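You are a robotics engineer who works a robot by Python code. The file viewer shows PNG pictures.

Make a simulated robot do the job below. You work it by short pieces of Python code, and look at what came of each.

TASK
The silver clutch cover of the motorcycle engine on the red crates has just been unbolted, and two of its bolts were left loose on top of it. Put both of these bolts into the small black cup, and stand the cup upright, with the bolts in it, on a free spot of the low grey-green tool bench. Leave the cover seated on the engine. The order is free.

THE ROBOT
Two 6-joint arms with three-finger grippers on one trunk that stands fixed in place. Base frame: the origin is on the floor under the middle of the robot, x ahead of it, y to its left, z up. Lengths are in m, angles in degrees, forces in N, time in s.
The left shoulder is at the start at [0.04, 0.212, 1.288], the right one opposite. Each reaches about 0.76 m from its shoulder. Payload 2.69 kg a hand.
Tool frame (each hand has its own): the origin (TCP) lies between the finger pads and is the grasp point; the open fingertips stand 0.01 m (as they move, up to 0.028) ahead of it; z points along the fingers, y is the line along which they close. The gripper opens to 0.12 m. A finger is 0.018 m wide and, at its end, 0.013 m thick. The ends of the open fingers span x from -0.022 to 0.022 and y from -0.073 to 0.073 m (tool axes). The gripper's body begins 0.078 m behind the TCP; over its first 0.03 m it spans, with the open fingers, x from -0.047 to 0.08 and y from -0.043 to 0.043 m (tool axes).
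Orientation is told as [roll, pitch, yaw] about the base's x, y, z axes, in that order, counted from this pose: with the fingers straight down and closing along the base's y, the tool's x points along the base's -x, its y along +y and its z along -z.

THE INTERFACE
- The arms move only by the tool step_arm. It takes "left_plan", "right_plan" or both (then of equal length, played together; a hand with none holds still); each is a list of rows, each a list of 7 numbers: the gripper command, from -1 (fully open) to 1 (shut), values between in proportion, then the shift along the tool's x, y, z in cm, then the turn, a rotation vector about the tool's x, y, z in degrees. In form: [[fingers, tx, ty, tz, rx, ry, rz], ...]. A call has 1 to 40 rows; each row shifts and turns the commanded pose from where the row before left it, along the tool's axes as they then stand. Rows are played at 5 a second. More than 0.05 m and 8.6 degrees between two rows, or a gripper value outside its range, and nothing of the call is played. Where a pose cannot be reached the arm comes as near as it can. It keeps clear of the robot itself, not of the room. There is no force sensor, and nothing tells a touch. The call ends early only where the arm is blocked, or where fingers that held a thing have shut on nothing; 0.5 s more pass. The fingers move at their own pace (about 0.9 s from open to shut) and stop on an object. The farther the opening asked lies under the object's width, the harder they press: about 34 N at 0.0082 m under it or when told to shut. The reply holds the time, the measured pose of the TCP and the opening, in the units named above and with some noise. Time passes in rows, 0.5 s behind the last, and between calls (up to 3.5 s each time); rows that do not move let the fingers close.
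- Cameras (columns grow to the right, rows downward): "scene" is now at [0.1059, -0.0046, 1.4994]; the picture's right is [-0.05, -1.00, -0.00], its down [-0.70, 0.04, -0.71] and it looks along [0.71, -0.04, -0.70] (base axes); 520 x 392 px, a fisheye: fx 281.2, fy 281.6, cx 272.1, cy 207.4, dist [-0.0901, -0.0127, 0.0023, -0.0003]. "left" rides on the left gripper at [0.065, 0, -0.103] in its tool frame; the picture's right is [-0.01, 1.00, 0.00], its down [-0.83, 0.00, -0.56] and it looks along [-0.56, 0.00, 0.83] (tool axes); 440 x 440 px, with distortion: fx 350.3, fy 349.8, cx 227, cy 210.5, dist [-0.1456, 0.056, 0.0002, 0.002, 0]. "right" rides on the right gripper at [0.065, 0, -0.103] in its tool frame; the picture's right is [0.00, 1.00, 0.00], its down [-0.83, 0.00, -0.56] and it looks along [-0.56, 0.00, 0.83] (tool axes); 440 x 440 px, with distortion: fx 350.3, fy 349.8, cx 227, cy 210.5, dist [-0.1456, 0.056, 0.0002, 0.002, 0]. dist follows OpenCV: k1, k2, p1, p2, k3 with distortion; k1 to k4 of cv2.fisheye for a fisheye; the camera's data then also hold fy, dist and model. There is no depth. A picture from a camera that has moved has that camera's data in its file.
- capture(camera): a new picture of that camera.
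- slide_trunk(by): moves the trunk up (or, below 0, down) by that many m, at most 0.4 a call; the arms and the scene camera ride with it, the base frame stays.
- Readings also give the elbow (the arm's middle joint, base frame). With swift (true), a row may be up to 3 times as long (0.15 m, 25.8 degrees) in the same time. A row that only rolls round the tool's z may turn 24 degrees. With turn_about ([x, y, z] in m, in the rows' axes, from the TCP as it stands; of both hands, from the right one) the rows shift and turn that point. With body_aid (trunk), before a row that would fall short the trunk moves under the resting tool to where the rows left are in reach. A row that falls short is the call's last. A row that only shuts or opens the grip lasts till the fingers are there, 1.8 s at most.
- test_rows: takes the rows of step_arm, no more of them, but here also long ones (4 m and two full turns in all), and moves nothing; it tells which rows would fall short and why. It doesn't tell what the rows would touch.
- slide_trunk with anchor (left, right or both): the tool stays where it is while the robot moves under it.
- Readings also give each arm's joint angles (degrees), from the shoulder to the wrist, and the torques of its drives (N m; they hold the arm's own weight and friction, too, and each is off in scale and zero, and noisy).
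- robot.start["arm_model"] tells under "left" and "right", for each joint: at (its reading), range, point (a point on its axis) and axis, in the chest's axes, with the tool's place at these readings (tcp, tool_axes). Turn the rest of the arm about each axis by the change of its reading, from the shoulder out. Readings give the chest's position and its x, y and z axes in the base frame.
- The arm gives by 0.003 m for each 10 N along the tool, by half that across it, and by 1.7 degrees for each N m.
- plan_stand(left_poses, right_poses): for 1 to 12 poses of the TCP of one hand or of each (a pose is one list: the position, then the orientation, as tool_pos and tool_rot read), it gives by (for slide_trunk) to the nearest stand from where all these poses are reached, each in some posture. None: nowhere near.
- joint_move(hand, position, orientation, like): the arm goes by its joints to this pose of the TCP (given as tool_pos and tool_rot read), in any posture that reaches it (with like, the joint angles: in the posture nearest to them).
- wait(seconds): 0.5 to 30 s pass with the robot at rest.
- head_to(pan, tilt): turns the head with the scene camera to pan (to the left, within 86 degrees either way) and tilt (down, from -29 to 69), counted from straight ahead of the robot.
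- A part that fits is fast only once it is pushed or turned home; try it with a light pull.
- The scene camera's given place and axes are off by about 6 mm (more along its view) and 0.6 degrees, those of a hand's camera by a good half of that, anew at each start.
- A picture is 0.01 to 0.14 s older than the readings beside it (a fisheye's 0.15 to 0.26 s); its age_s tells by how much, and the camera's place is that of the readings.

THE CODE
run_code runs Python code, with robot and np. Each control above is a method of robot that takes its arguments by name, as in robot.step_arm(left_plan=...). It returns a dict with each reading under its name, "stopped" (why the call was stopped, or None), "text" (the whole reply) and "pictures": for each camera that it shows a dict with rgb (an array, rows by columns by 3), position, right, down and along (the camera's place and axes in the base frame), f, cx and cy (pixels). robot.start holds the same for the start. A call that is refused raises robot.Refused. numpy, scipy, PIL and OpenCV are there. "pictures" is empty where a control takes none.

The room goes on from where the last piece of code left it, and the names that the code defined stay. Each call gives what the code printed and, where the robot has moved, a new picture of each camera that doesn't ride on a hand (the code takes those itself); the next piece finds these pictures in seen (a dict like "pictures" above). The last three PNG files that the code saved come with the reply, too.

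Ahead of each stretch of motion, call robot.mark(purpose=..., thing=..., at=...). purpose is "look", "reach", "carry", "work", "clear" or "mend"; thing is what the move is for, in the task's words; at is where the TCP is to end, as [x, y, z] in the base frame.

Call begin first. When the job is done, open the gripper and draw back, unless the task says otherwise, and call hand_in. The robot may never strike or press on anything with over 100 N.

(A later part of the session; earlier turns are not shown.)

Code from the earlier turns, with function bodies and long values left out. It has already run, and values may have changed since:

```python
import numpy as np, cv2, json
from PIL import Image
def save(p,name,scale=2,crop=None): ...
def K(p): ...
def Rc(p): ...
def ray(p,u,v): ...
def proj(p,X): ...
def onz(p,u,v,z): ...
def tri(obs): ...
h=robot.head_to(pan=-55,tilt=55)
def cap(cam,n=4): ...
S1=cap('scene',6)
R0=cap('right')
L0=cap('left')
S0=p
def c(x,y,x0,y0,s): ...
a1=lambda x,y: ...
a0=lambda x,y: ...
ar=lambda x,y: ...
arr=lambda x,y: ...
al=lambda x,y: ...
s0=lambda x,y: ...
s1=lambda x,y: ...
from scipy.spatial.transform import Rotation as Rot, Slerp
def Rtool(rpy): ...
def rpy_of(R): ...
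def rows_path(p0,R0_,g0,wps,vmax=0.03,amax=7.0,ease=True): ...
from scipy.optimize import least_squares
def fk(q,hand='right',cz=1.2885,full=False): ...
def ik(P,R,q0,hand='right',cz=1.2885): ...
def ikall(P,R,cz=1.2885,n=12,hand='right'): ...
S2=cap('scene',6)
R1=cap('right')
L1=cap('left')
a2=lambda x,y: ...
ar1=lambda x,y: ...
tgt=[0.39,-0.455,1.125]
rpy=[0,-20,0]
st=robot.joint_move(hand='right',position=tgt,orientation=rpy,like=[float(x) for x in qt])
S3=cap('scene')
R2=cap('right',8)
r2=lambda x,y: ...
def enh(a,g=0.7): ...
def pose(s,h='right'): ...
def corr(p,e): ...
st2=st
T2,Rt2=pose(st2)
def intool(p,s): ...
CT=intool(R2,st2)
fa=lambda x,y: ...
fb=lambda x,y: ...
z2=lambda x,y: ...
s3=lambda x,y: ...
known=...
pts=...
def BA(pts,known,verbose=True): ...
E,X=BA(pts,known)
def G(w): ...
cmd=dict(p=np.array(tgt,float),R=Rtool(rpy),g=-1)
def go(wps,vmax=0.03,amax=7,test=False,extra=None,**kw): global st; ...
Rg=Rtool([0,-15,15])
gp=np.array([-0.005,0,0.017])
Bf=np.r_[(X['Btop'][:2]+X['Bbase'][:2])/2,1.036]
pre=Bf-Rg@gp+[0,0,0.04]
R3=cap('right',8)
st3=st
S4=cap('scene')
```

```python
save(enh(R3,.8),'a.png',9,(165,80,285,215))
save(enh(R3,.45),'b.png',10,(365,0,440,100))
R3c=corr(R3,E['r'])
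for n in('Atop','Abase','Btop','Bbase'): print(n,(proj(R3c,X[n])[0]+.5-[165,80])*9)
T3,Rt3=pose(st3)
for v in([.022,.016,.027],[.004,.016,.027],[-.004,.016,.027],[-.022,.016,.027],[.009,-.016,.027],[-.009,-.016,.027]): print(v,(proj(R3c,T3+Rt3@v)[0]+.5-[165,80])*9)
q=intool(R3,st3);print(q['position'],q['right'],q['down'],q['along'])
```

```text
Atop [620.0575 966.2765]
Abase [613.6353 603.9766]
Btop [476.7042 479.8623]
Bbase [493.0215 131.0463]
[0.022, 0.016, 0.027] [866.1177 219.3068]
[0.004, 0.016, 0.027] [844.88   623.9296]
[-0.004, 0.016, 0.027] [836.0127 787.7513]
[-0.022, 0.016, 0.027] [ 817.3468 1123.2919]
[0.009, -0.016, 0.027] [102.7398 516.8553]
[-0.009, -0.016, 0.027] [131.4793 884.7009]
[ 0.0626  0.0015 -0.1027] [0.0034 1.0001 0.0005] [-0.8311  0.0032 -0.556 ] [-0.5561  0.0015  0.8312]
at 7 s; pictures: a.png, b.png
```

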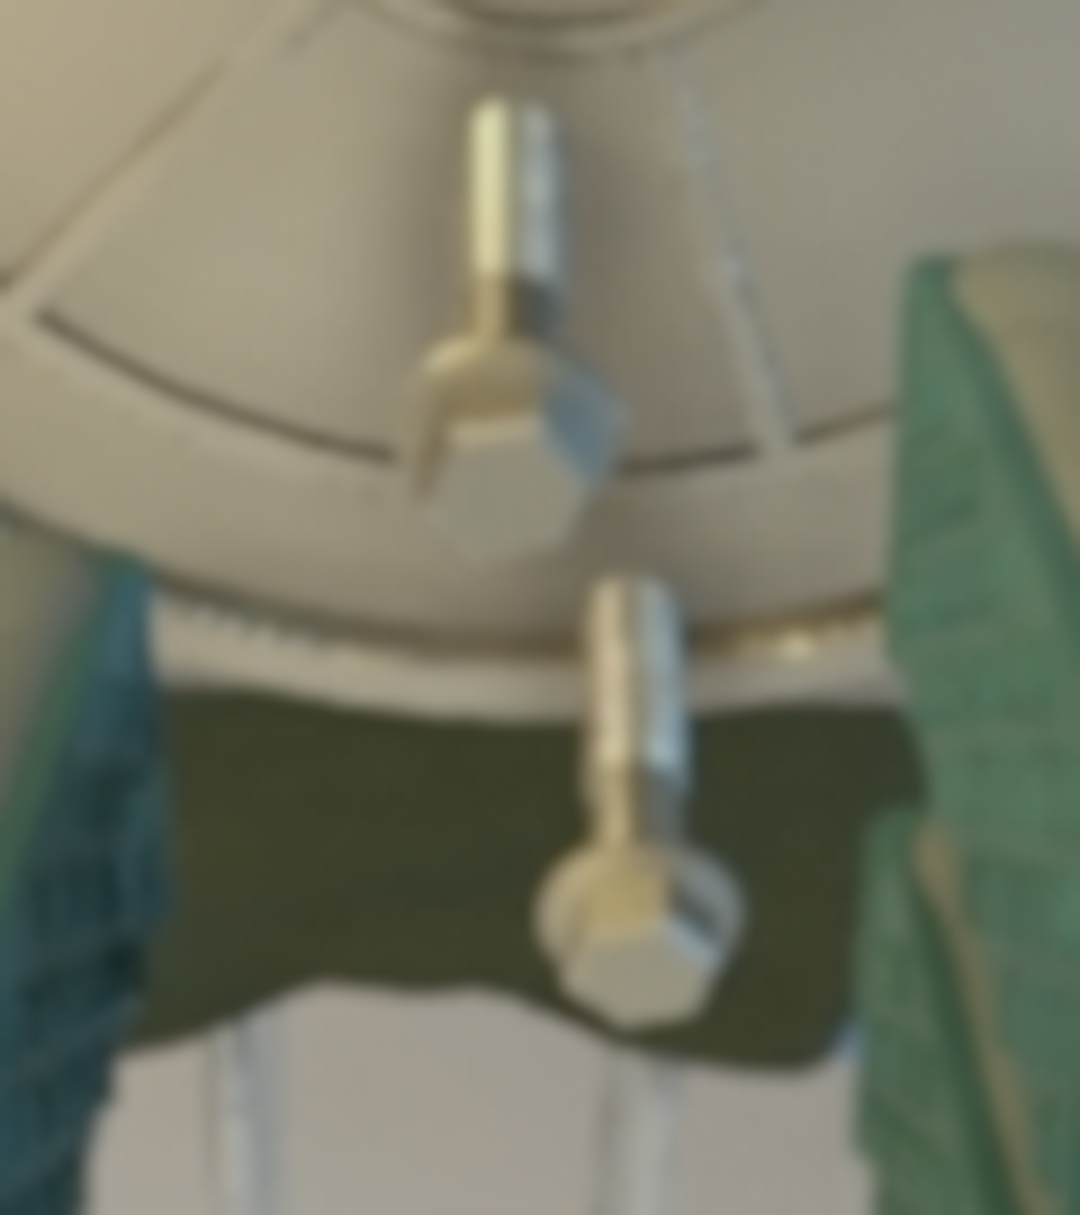

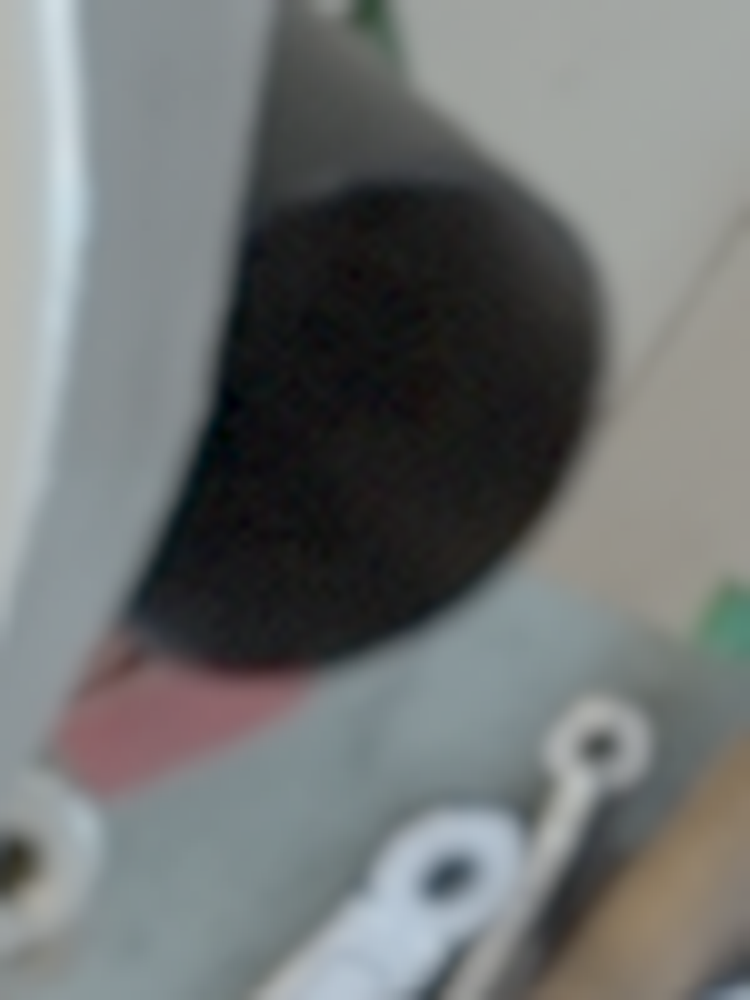

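```python
for i in range(4):
    q=intool(robot.capture(camera='right')['pictures']['right'],st3);print(q['position'],q['right'],q['along'])
print(fk(st3['right_joint angles'],cz=1.3634)[0],T3, fk(st2['right_joint angles'],cz=1.3634)[0],T2)
def mount(p,s):
    T,R=pose(s);p['position']=T+R@CT['position']
    for k in('right','down','along'): p[k]=R@CT[k]
    p['cam']='r';return p
R3raw=dict(R3);mount(R3,st3);mount(R0,h);mount(R1,{'right_tool_pos':[0.2202,-0.7078,1.2139],'right_tool_rot':[-.1,-.1,-.1]})
z3=lambda x,y:(R3,)+c(x,y,165,80,9);r3=lambda x,y:(R3,)+c(x,y,0,0,3);y3=lambda x,y:(R3,)+c(x,y,365,0,10)
pts['Atop'].append(z3(640,973));pts['Abase'].append(z3(632,612));pts['Btop'].append(z3(507,490));pts['Bbase'].append(z3(515,135))
pts['Aflange']=[z2(612,880),z3(640,915)];pts['Bflange']=[z2(326,445),z3(514,425)]
pts['wr'].append(y3(448,876));pts['ear'].append(r3(1121,443));pts['cup'].append(y3(355,430))
pts['hex']=[r2(592,104),r3(683,158)]
E,X=BA(pts,known)
R3c=corr(R3,E['r'])
for v in([.022,.016,.027],[.004,.016,.027],[-.004,.016,.027],[-.022,.016,.027],[.009,-.016,.027],[-.009,-.016,.027]): print(v,(proj(R3c,T3+Rt3@v)[0]+.5-[165,80])*9)
```

```text
[ 0.0626  0.0015 -0.1027] [0.0034 1.0001 0.0005] [-0.5561  0.0015  0.8312]
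[ 0.0626  0.0015 -0.1027] [0.0034 1.0001 0.0005] [-0.5561  0.0015  0.8312]
[ 0.0626  0.0015 -0.1027] [0.0034 1.0001 0.0005] [-0.5561  0.0015  0.8312]
[ 0.0626  0.0015 -0.1027] [0.0034 1.0001 0.0005] [-0.5561  0.0015  0.8312]
[ 0.4045 -0.4664  1.0922] [ 0.4042 -0.4685  1.0914] [ 0.39   -0.4537  1.1259] [ 0.39   -0.4546  1.1253]
{'s': array([-0.0016,  0.0023,  0.0063,  0.0002,  0.0123, -0.0057]), 'r': array([ 0.0026,  0.0005,  0.0034, -0.0027, -0.006 ,  0.0027]), 'l': array([-0.0002,  0.0008,  0.0006, -0.0024, -0.0003,  0.    ])}
known res [ 0.7  0.1 -0.1 -0.3 -0.2 -0.   0.1 -0.4  0.9 -0.   1.   0.1  0.3 -0.7
  0.5 -0.3]
Atop [ 0.4456 -0.4507  1.0424] [0.0014 0.0005 0.0015] [0.5, 0.6, 1.2, 0.7]
Abase [ 0.4458 -0.4505  1.0087] [0.0014 0.0006 0.0018] [0.7, 0.4, 0.5, 0.6]
Btop [ 0.4151 -0.4665  1.0413] [0.0012 0.0004 0.0016] [0.2, 0.5, 1.3, 0.8]
Bbase [ 0.4134 -0.4668  1.0098] [0.0012 0.0005 0.0019] [0.7, 0.3, 0.8, 1.1]
ring [ 0.4879 -0.3273  0.8957] [0.0015 0.0011 0.0021] [0.5, 0.6, 0.4, 0.6]
boss [ 0.2237 -0.5409  0.904 ] [0.001  0.0013 0.0016] [0.9, 0.2, 0.6, 0.3]
boss2 [ 0.2463 -0.5479  0.9486] [0.0009 0.0012 0.0015] [0.2, 0.6, 0.6, 1.3, 0.9]
boss5 [ 0.4135 -0.3629  0.9504] [0.0011 0.0009 0.0018] [0.5, 0.3, 2.5, 0.4]
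ear [ 0.4971 -0.2847  0.8916] [0.0016 0.0015 0.0021] [0.1, 1.0, 1.1]
wr [ 0.5562 -0.0434  0.5428] [0.0026 0.0019 0.0047] [0.4, 0.4, 0.1, 0.6]
rat [0.8501 0.2039 0.5496] [0.0113 0.0031 0.0149] [0.4, 0.7, 0.1]
cup [ 0.4134 -0.2764  0.8135] [0.0012 0.0012 0.002 ] [0.8, 0.4, 0.3, 0.9]
boss3 [ 0.3465 -0.3479  0.9092] [0.0072 0.008  0.0155] [0.2, 0.3, 0.2]
boss4 [ 0.336  -0.3753  0.954 ] [0.0066 0.0083 0.0138] [0.3, 0.3, 0.3]
shaft [ 0.2566 -0.4886  1.0548] [0.0047 0.0109 0.0113] [0.4, 0.3, 0.2]
Aflange [ 0.4462 -0.4505  1.037 ] [0.0023 0.0006 0.0026] [0.9, 0.8]
Bflange [ 0.4138 -0.4665  1.0372] [0.0017 0.0005 0.0024] [0.7, 0.6]
hex [ 0.3912 -0.4698  1.0077] [0.0013 0.0005 0.0029] [0.7, 0.6]
[0.022, 0.016, 0.027] [910.2552 265.3214]
[0.004, 0.016, 0.027] [887.8062 665.0892]
[-0.004, 0.016, 0.027] [878.3979 826.9403]
[-0.022, 0.016, 0.027] [ 858.5303 1158.4748]
[0.009, -0.016, 0.027] [150.6416 560.4916]
[-0.009, -0.016, 0.027] [177.7088 923.8557]
at 7 s; pictures: none, as the robot has not moved
```

```python
Bf=np.array([0.4145,-0.4666,1.036])
go([(Bf-Rg@gp,Rg,G(0.026))],vmax=0.014)
R4=cap('right',8);R4raw=dict(R4);st4=st;mount(R4,st4);S5=cap('scene');S5['cam']='s'
save(enh(R4,.8),'a.png',8,(170,90,280,260));save(S5,'b.png',10,(215,115,295,195))
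R4c=corr(R4,E['r']);T4,Rt4=pose(st4)
for n in('Atop','Abase','Btop','Bbase','Bflange'): print(n,(proj(R4c,X[n])[0]+.5-[170,90])*8)
print('gp',(proj(R4c,T4+Rt4@gp)[0]+.5-[170,90])*8)
```

```text
3 stopped None cmd [ 0.4056 -0.469   1.0511] [ -0. -15.  15.] meas [0.4051, -0.4693, 1.0522] [0.2, -14.8, 15.0] 0.0248 [18.1, 55.1, 0.0, 87.5, 58.9, -92.5, -16.4] [-0.0003, -0.0007, 1.3634]
Atop [ 561.6137 1278.1376]
Abase [550.4162 846.8316]
Btop [423.1765 850.5489]
Bbase [431.5641 411.5519]
Bflange [431.1342 771.9384]
gp [423.0338 770.1533]
at 9 s; pictures: scene, a.png, b.png
```

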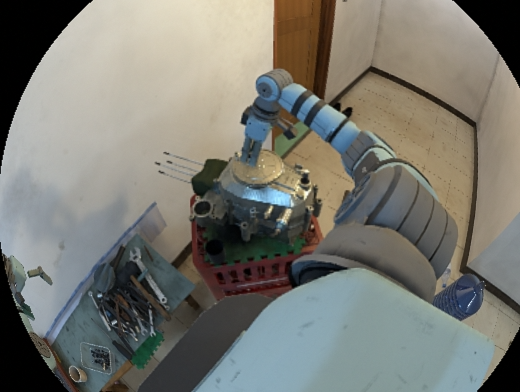

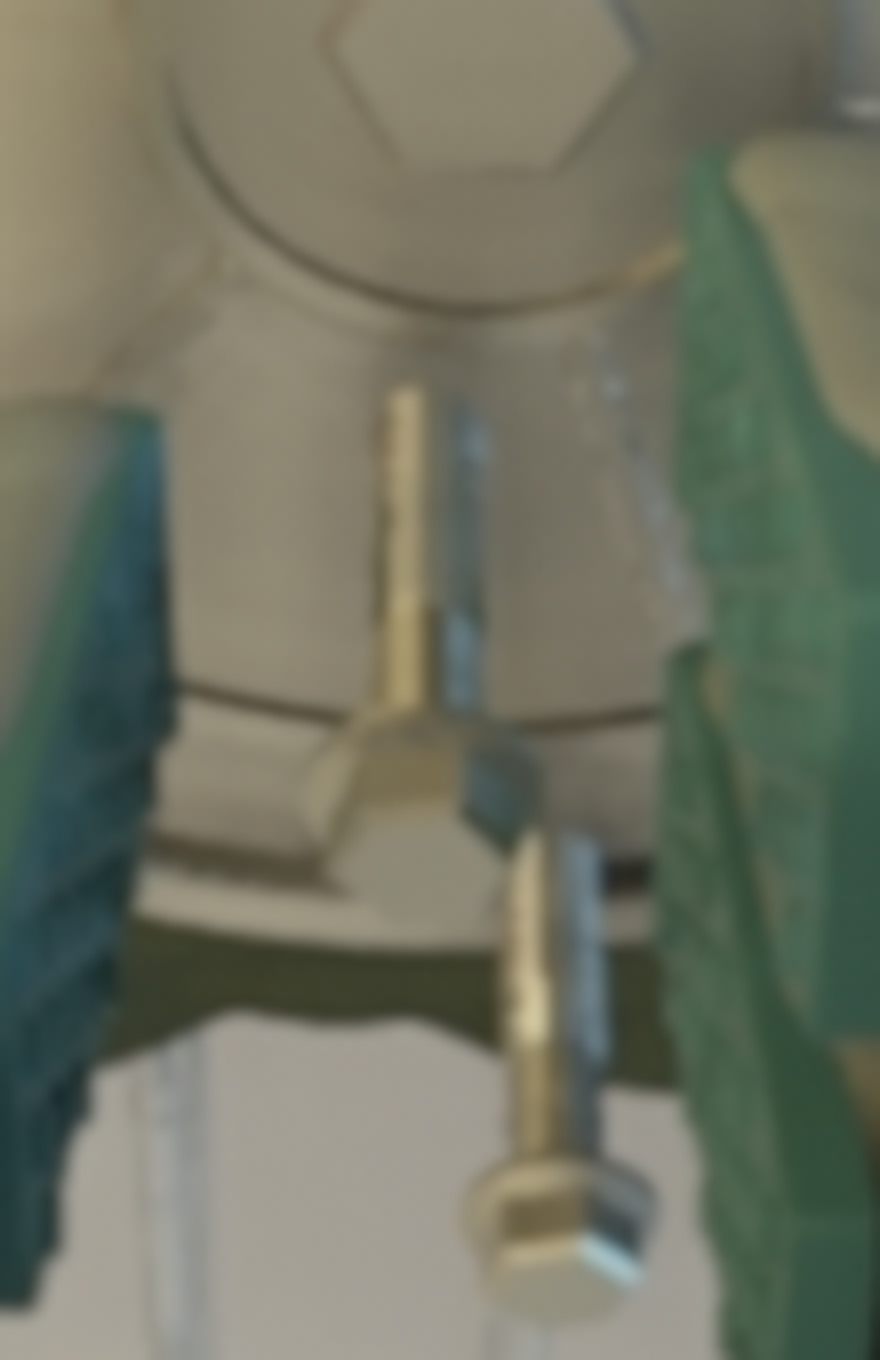

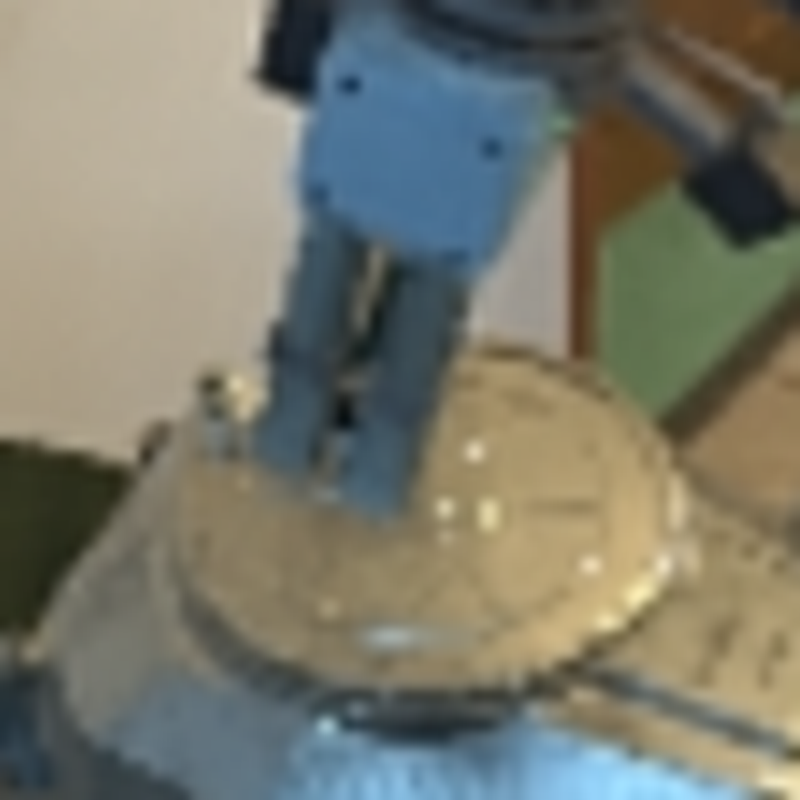

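```python
def grip(ws):
    global st
    st=robot.step_arm(right_plan=[[G(w),0,0,0,0,0,0] for w in ws]);cmd['g']=G(ws[-1])
    print(st['stopped'],st['right_tool_pos'],st['right_tool_rot'],st['right_grip_width'])
grip([0.016,0.005])
R5=cap('right',4);mount(R5,st)
save(enh(R5,.8),'a.png',8,(170,90,280,260))
```

```text
None [0.4056, -0.4695, 1.0517] [-0.1, -14.9, 15.2] 0.0109
at 10 s; pictures: scene, a.png
```

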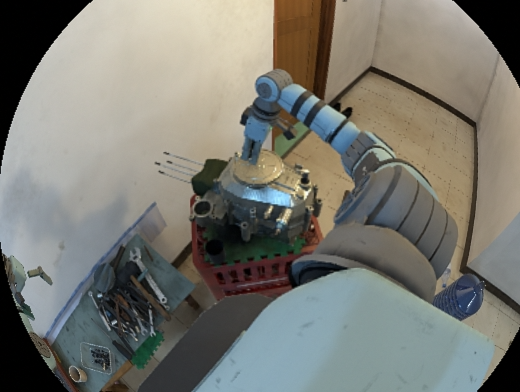

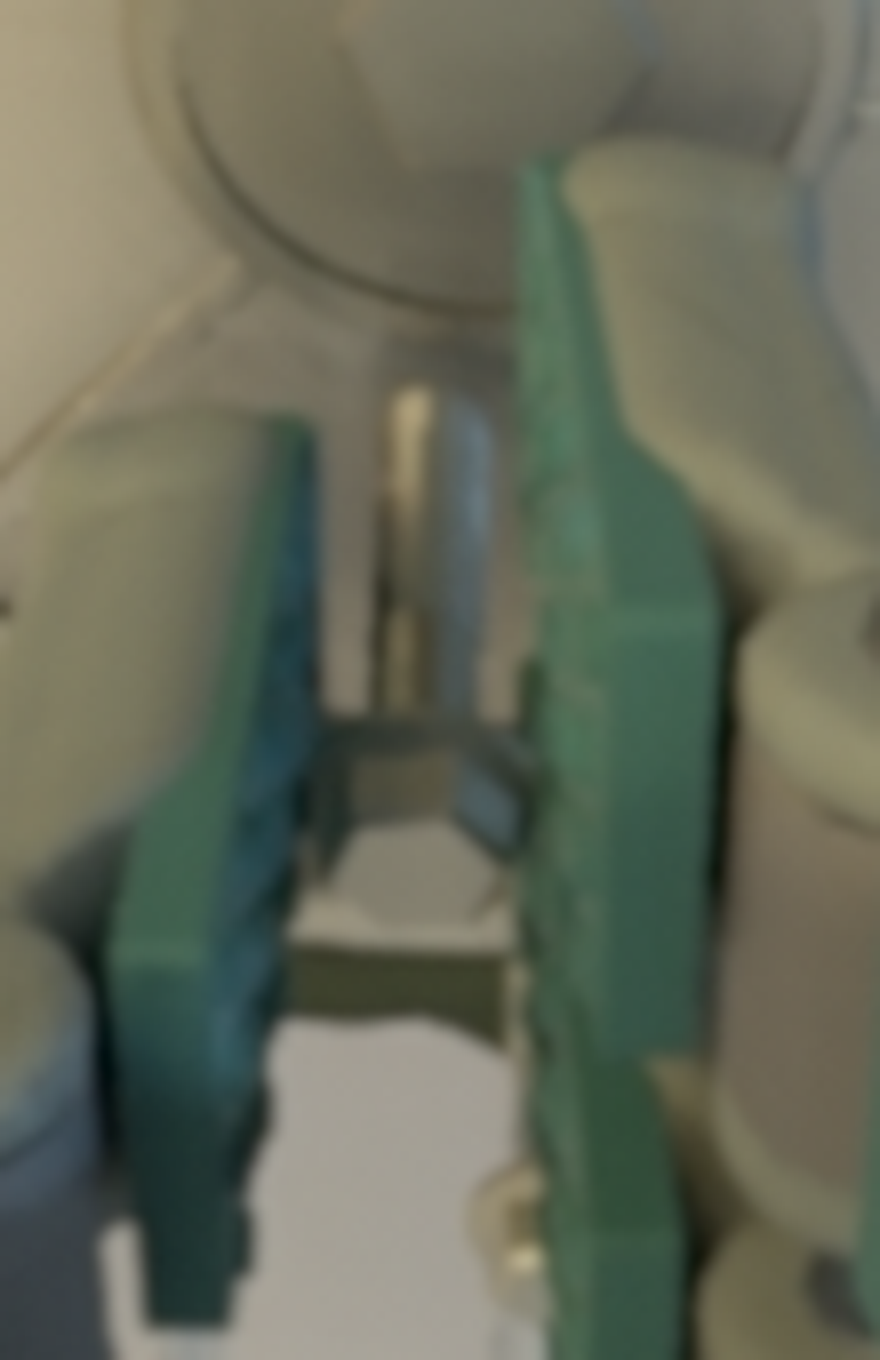

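```python
cup=X['cup'].copy()
Rd=Rtool([0,-12,-15])
p0=cmd['p'].copy();gh=cmd['g']
above=cup+[0,0,0.085]-Rd@gp
wps=[(p0+[-0.002,0,0.015],Rg,gh),(p0+[-0.006,0.005,0.04],Rg,gh),([0.395,-0.40,1.095],Rtool([0,-20,10]),gh),([0.395,-0.33,1.075],Rtool([0,-25,0]),gh),([0.398,-0.28,1.02],Rtool([0,-25,-10]),gh),([0.402,-0.27,0.965],Rtool([0,-20,-15]),gh),(cup+[0,0,0.085]-Rtool([0,-15,-15])@gp,Rtool([0,-15,-15]),gh)]
q=np.array(st['right_joint angles'])
for P,R,_ in wps:
    q,e=ik(np.array(P),R,q,cz=1.3634);pp=fk(q,cz=1.3634,full=True)[2];print(np.array(P),q.round(0),round(e,4),pp[3],pp[5])
go(wps,vmax=0.025,test=True)
```

```text
[ 0.4036 -0.469   1.0661] [ 19.  57.   0.  89.  61. -93. -15.] 0.0 [ 0.117  -0.4564  1.2203] [ 0.3485 -0.4839  1.279 ]
[ 0.3996 -0.464   1.0911] [ 19.  59.   0.  92.  64. -96. -12.] 0.0 [ 0.1155 -0.4636  1.2325] [ 0.3445 -0.4789  1.304 ]
[ 0.395 -0.4    1.095] [ 12.  59.   0. 110.  62. -92.   8.] 0.0 [ 0.0993 -0.4626  1.2228] [ 0.3208 -0.4132  1.3021]
[ 0.395 -0.33   1.075] [  11.   41.    0.  124.   41. -102.   22.] 0.0 [ 0.1088 -0.4034  1.1517] [ 0.3019 -0.3301  1.2748]
[ 0.398 -0.28   1.02 ] [   8.   16.    0.  123.   12. -105.   17.] 0.0 [ 0.1067 -0.2937  1.089 ] [ 0.3063 -0.2639  1.2198]
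[ 0.402 -0.27   0.965] [   8.   10.    0.  111.    5. -100.   17.] 0.0 [ 0.1068 -0.2608  1.0813] [ 0.3292 -0.2506  1.1721]
[ 0.4044 -0.274   0.9136] [  9.  10.   0.  98.   6. -93.  16.] 0.0 [ 0.1129 -0.2603  1.0827] [ 0.3493 -0.2594  1.1265]
18 every row is in reach
at 10 s; pictures: scene
```

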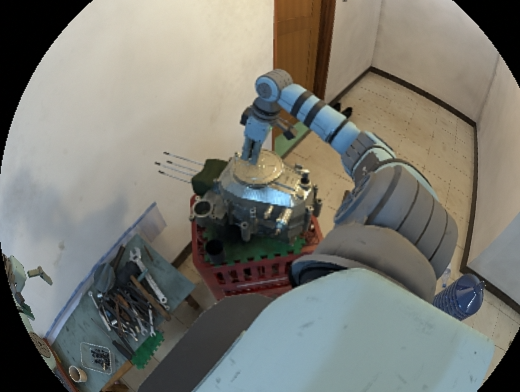

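```python
from scipy.interpolate import PchipInterpolator
def smooth(wps,v=0.03,amax=7.0):
    P=np.array([cmd['p']]+[np.array(w[0],float) for w in wps]);A=np.array([rpy_of(cmd['R'])]+[rpy_of(w[1]) for w in wps]);g=np.array([cmd['g']]+[w[2] for w in wps])
    d=np.maximum(np.linalg.norm(np.diff(P,axis=0),axis=1)/v,np.linalg.norm(np.diff(A,axis=0),axis=1)/amax);s_=np.r_[0,np.cumsum(d)]
    f=PchipInterpolator(s_,np.c_[P,A,g])
    n=int(np.ceil(s_[-1]))+2;w=np.ones(n);w[0]=w[-1]=.35
    if n>3:w[1]=w[-2]=.7
    t=np.minimum(np.cumsum(w)/w.sum()*s_[-1],s_[-1])
    return [(y[:3],Rtool(y[3:6]),float(np.clip(y[6],-1,1))) for y in f(t)]
def flow(wps,v=0.03,**kw): go(smooth(wps,v),vmax=0.049,amax=8.5,**kw)
robot.mark(purpose='carry',thing='first bolt into the small black cup',at=[0.407,-0.275,0.853])
flow(wps,0.03)
R6=cap('right',8);st6=st;mount(R6,st);S6=cap('scene');S6['cam']='s'
save(enh(R6,.6),'a.png',3);save(enh(S6,.7),'b.png',7,(160,125,335,285))
```

```text
15 stopped None cmd [ 0.4044 -0.274   0.9136] [  0. -15. -15.] meas [0.405, -0.2741, 0.9134] [0.2, -14.9, -15.1] 0.0109 [9.1, 9.7, 0.0, 98.4, 6.2, -92.9, 15.8] [-0.0001, -0.0006, 1.3634]
at 13 s; pictures: scene, a.png, b.png
```

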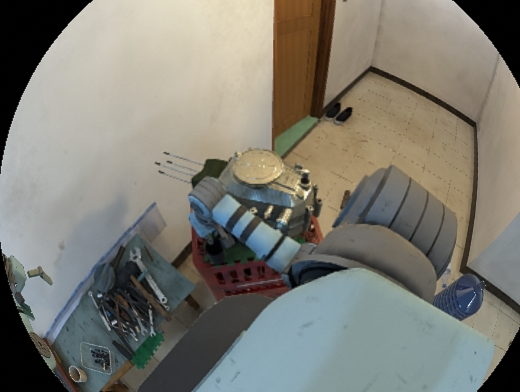

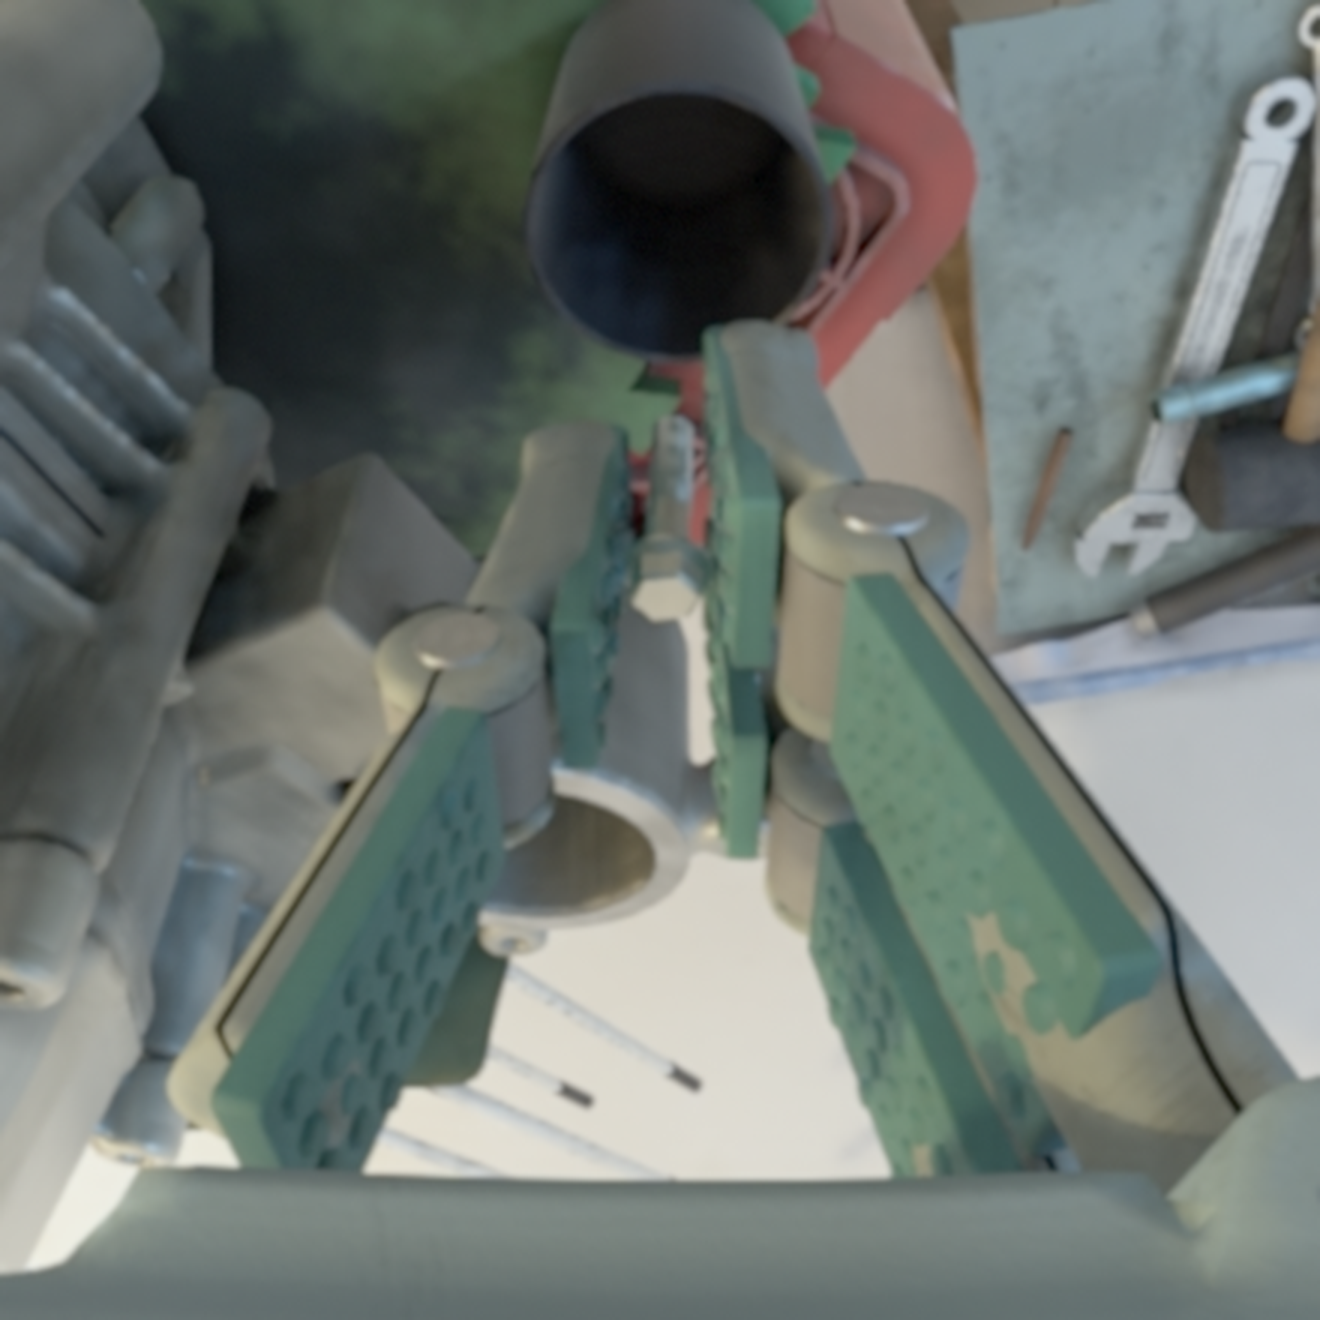

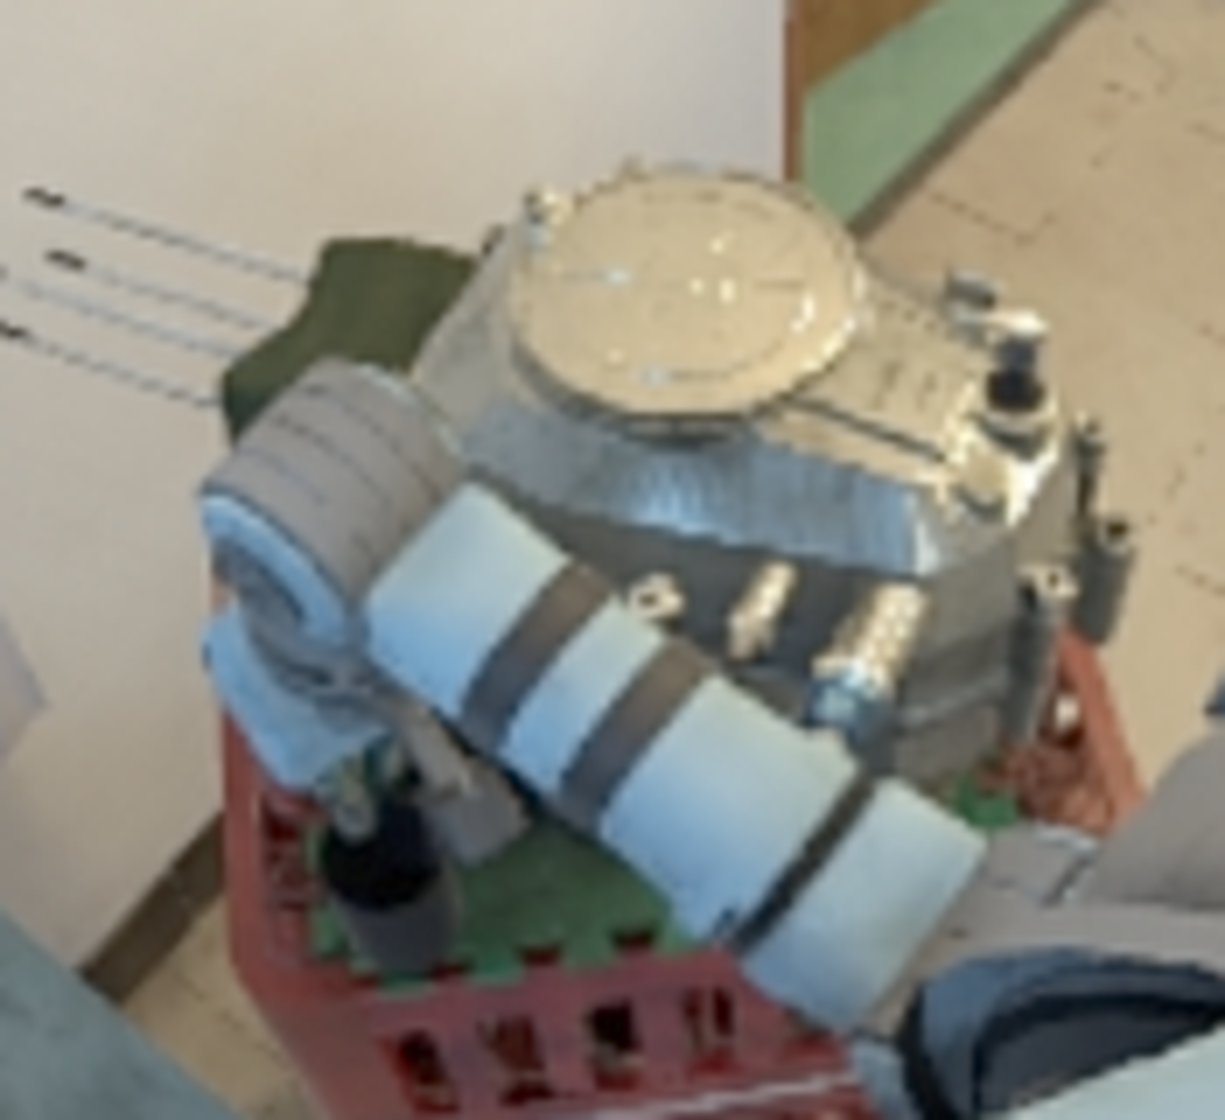

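```python
R6c=corr(R6,E['r']);R3c=corr(R3,E['r'])
rim=[(R6c,)+c(x,y,0,0,3) for x,y in [(528,225),(540,285),(590,340),(665,362),(790,312),(822,270),(833,220),(690,88),(600,108),(775,115)]]
rim+=[(R3c,)+c(x,y,365,0,10) for x,y in [(608,340),(590,450),(525,550),(420,632),(300,668),(200,665),(130,628),(400,172)]]
def fr(x): return [np.linalg.norm(onz(p_,u,v,x[2])[:2]-x[:2])-x[3] for p_,u,v in rim]
s_=least_squares(fr,np.r_[cup,0.03]);print(s_.x,s_.fun)
cupx=s_.x.copy()
def overlay(p,curves,name,scale=3,crop=None,g=.6):
    a=enh(p,g).astype(np.uint8);x0,y0=0,0
    if crop: a=a[crop[1]:crop[3],crop[0]:crop[2]];x0,y0=crop[:2]
    a=cv2.resize(a,None,fx=scale,fy=scale,interpolation=cv2.INTER_CUBIC)
    for C in curves:
        for u in (proj(p,C)+.5-[x0,y0])*scale: cv2.circle(a,(int(u[0]),int(u[1])),2,(255,255,0),-1)
    Image.fromarray(a).save(name)
def circ(c_,r,n=36):
    t=np.linspace(0,2*np.pi,n,endpoint=False);return np.array(c_)+r*np.c_[np.cos(t),np.sin(t),0*t]
cv=[circ(cupx[:3],cupx[3]),circ(cupx[:3]-[0,0,.075],cupx[3]-.002)]
overlay(R6c,cv,'a.png',6,(150,0,310,150))
overlay(corr(S1,E['s']),cv,'b.png',16,(190,215,235,265))
overlay(corr(S0,E['s']),cv,'c.png',16,(335,283,380,328))
```

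```text
[ 0.4148 -0.2763  0.8108  0.0279] [-0.0004  0.0005  0.0013  0.0012  0.0006  0.0014  0.0016 -0.0005 -0.0008
  0.0006  0.0001  0.0001 -0.0006 -0.0013 -0.002  -0.0012 -0.0006 -0.    ]
at 13 s; pictures: a.png, b.png, c.png
```

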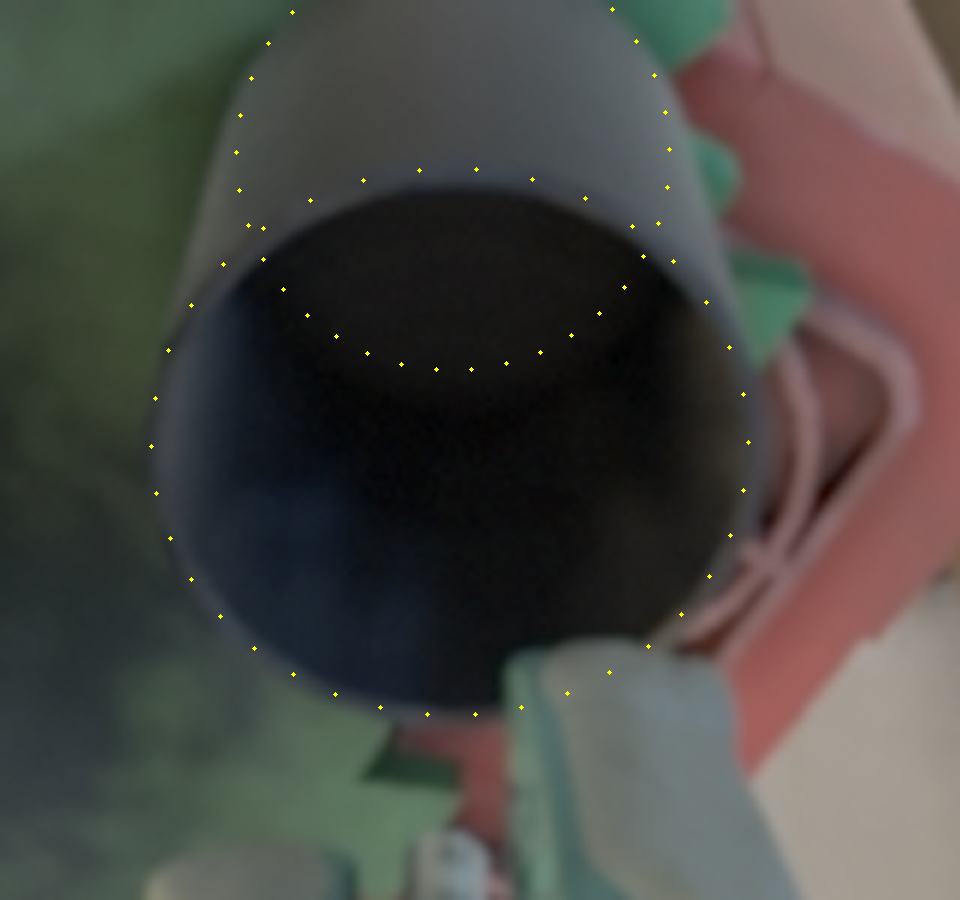

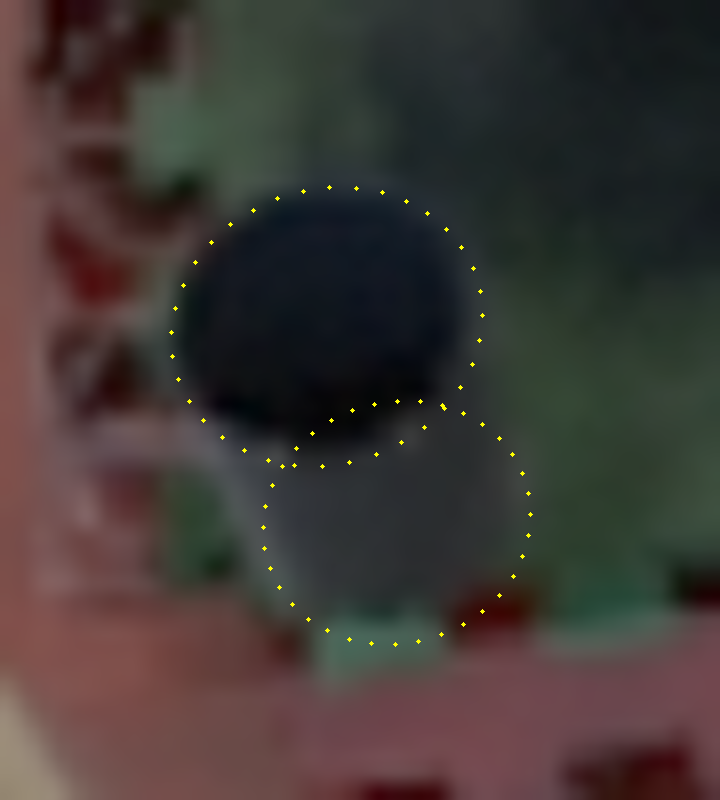

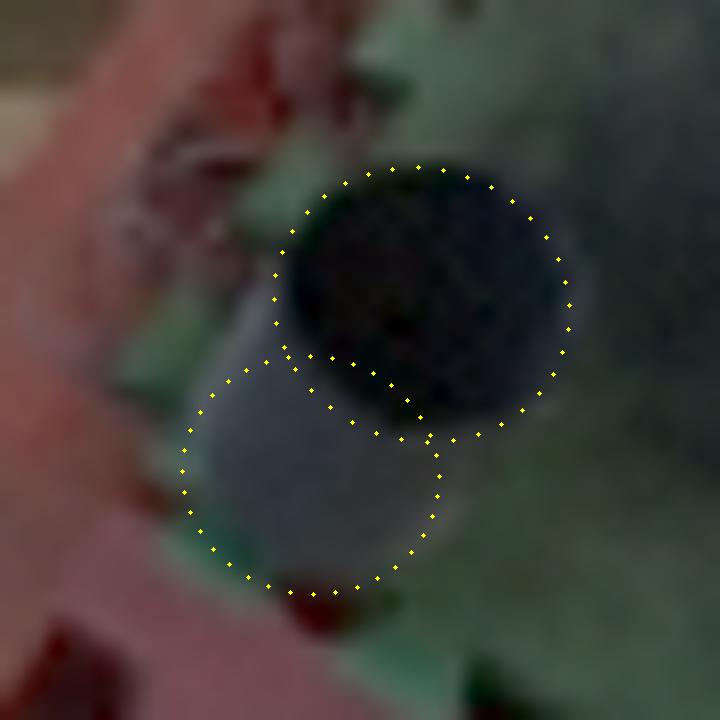

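```python
Rd=Rtool([0,-10,-15])
drop=np.array([0.415,-0.276,0.830])-Rd@gp
flow([(drop,Rd,gh)],0.025)
R7=cap('right',6);st7=st;mount(R7,st);R7c=corr(R7,E['r'])
overlay(R7c,cv[:1],'a.png',3)
```

```text
5 stopped None cmd [ 0.4074 -0.274   0.8459] [ -0. -10. -15.] meas [0.4062, -0.2733, 0.8456] [-0.1, -9.7, -15.2] 0.0109 [12.9, 8.0, 0.0, 77.9, 5.5, -81.5, 13.6] [-0.0001, -0.0005, 1.3634]
at 15 s; pictures: scene, a.png
```

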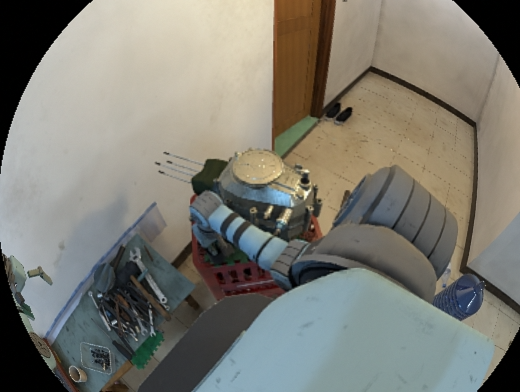

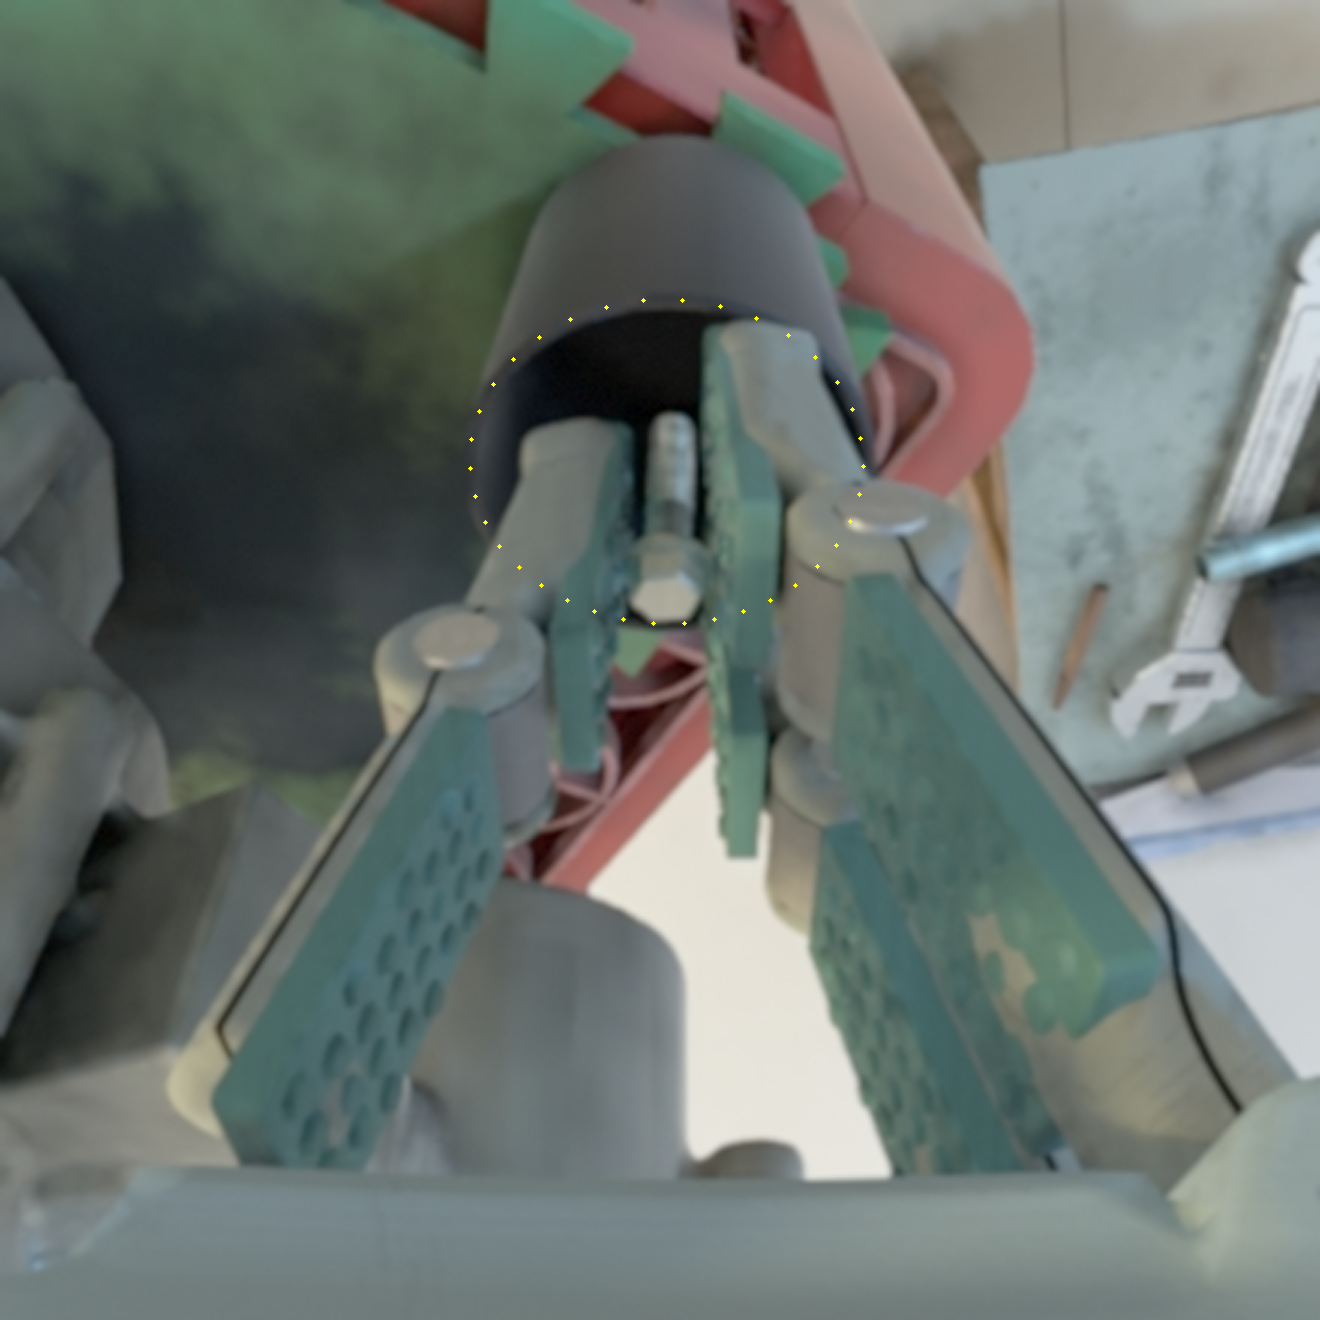

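```python
robot.mark(purpose='clear',thing='first bolt in the small black cup',at=list(map(float,drop)))
grip([0.018,0.028])
R8=cap('right',6);mount(R8,st);R8c=corr(R8,E['r'])
overlay(R8c,[cv[0],circ([.415,-.276,.746],.026)],'a.png',3,g=.5)
Af=np.array([0.4460,-0.4506,1.036])
Ra=Rtool([0,-15,0])
wpsA=[([0.404,-0.273,0.91],Rtool([0,-15,-15]),G(.028)),([0.402,-0.27,0.965],Rtool([0,-20,-15]),G(.028)),([0.402,-0.28,1.02],Rtool([0,-24,-10]),G(.028)),([0.41,-0.33,1.075],Rtool([0,-23,-3]),G(.028)),([0.425,-0.40,1.095],Rtool([0,-18,0]),G(.028)),(Af-Ra@gp+[0,0,.038],Ra,G(.028))]
flow(wpsA,0.035,test=True)
```

```text
None [0.4066, -0.2733, 0.8458] [-0.4, -10.1, -15.2] 0.0277
13 every row is in reach
at 16 s; pictures: scene, a.png
```

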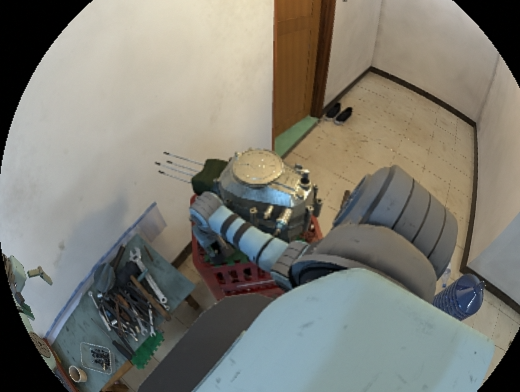

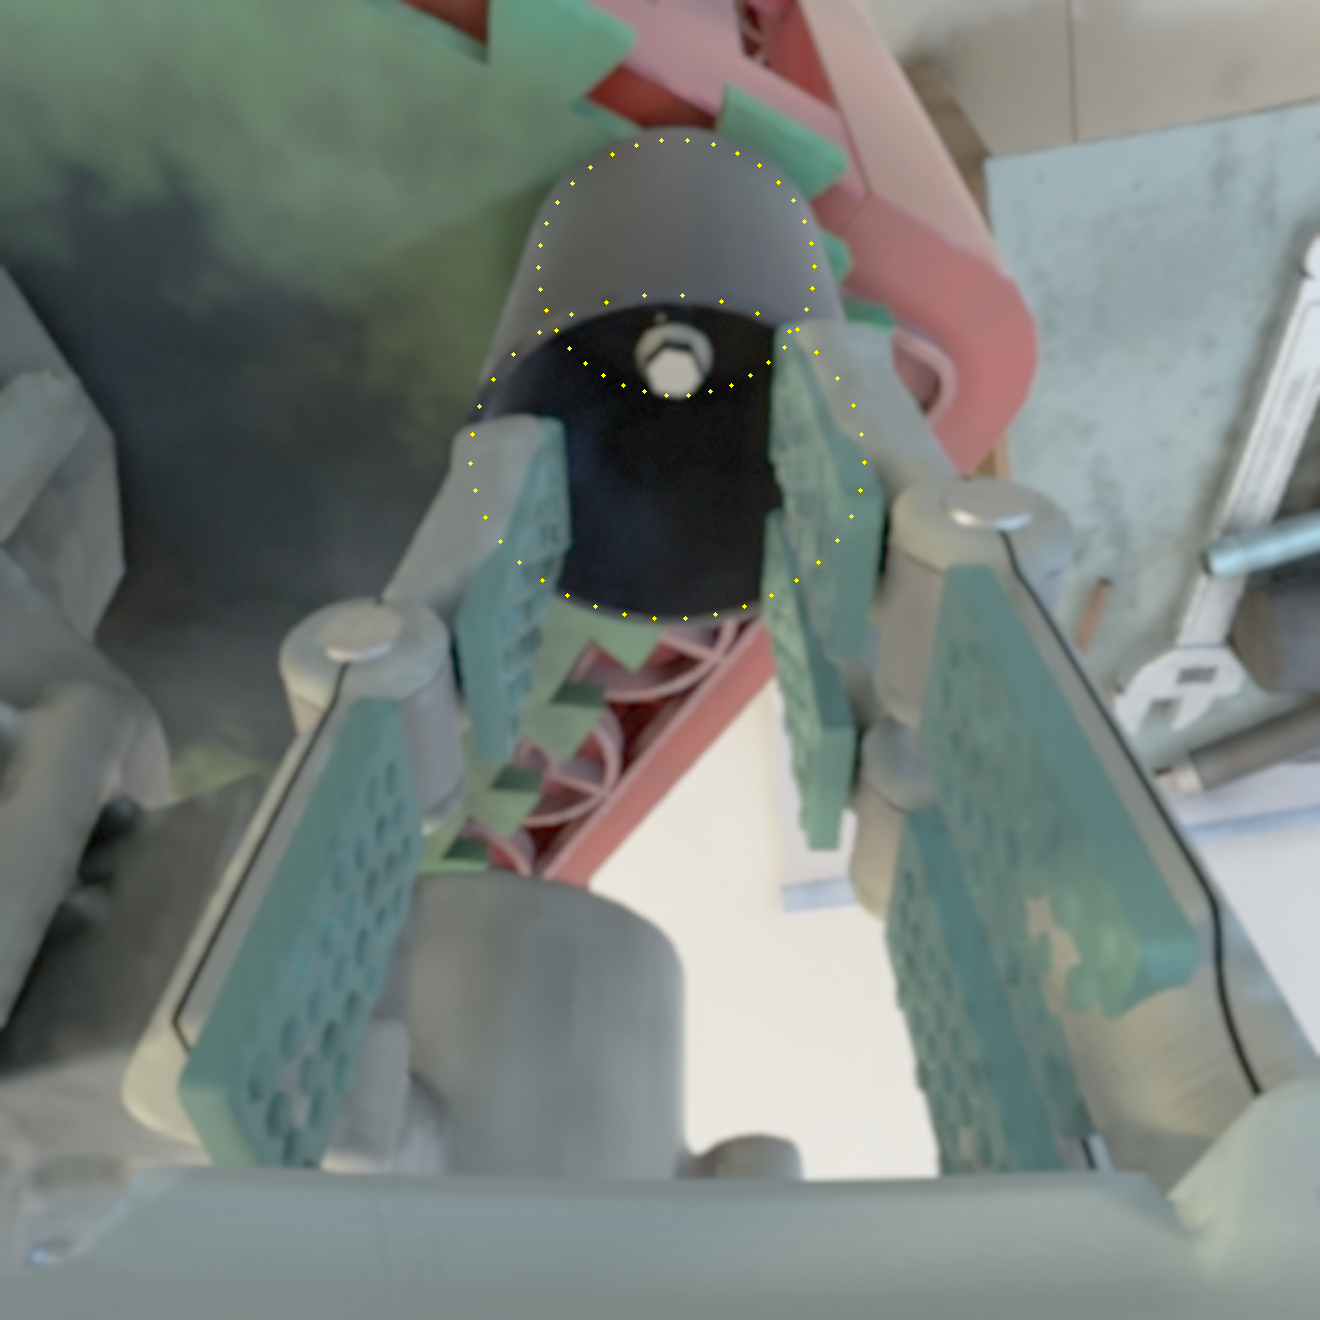

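```python
robot.mark(purpose='reach',thing='second bolt on the clutch cover',at=list(map(float,Af-Ra@gp)))
flow(wpsA,0.035)
R9=cap('right',8);st9=st;mount(R9,st);R9c=corr(R9,E['r'])
save(enh(R9,.8),'a.png',9,(165,80,285,215));save(R9,'b.png',2)
for n in('Atop','Abase','Aflange'): print(n,(proj(R9c,X[n])[0]+.5-[165,80])*9)
```

```text
13 stopped None cmd [ 0.4368 -0.4506  1.0891] [  0. -15.   0.] meas [0.437, -0.4498, 1.0881] [0.4, -15.0, -0.1] 0.0277 [29.3, 47.5, 0.0, 89.2, 47.7, -103.7, -0.4] [-0.0002, -0.0009, 1.3634]
Atop [503.3162 508.4738]
Abase [512.2229 153.1947]
Aflange [507.8534 453.2974]
at 19 s; pictures: scene, a.png, b.png
```

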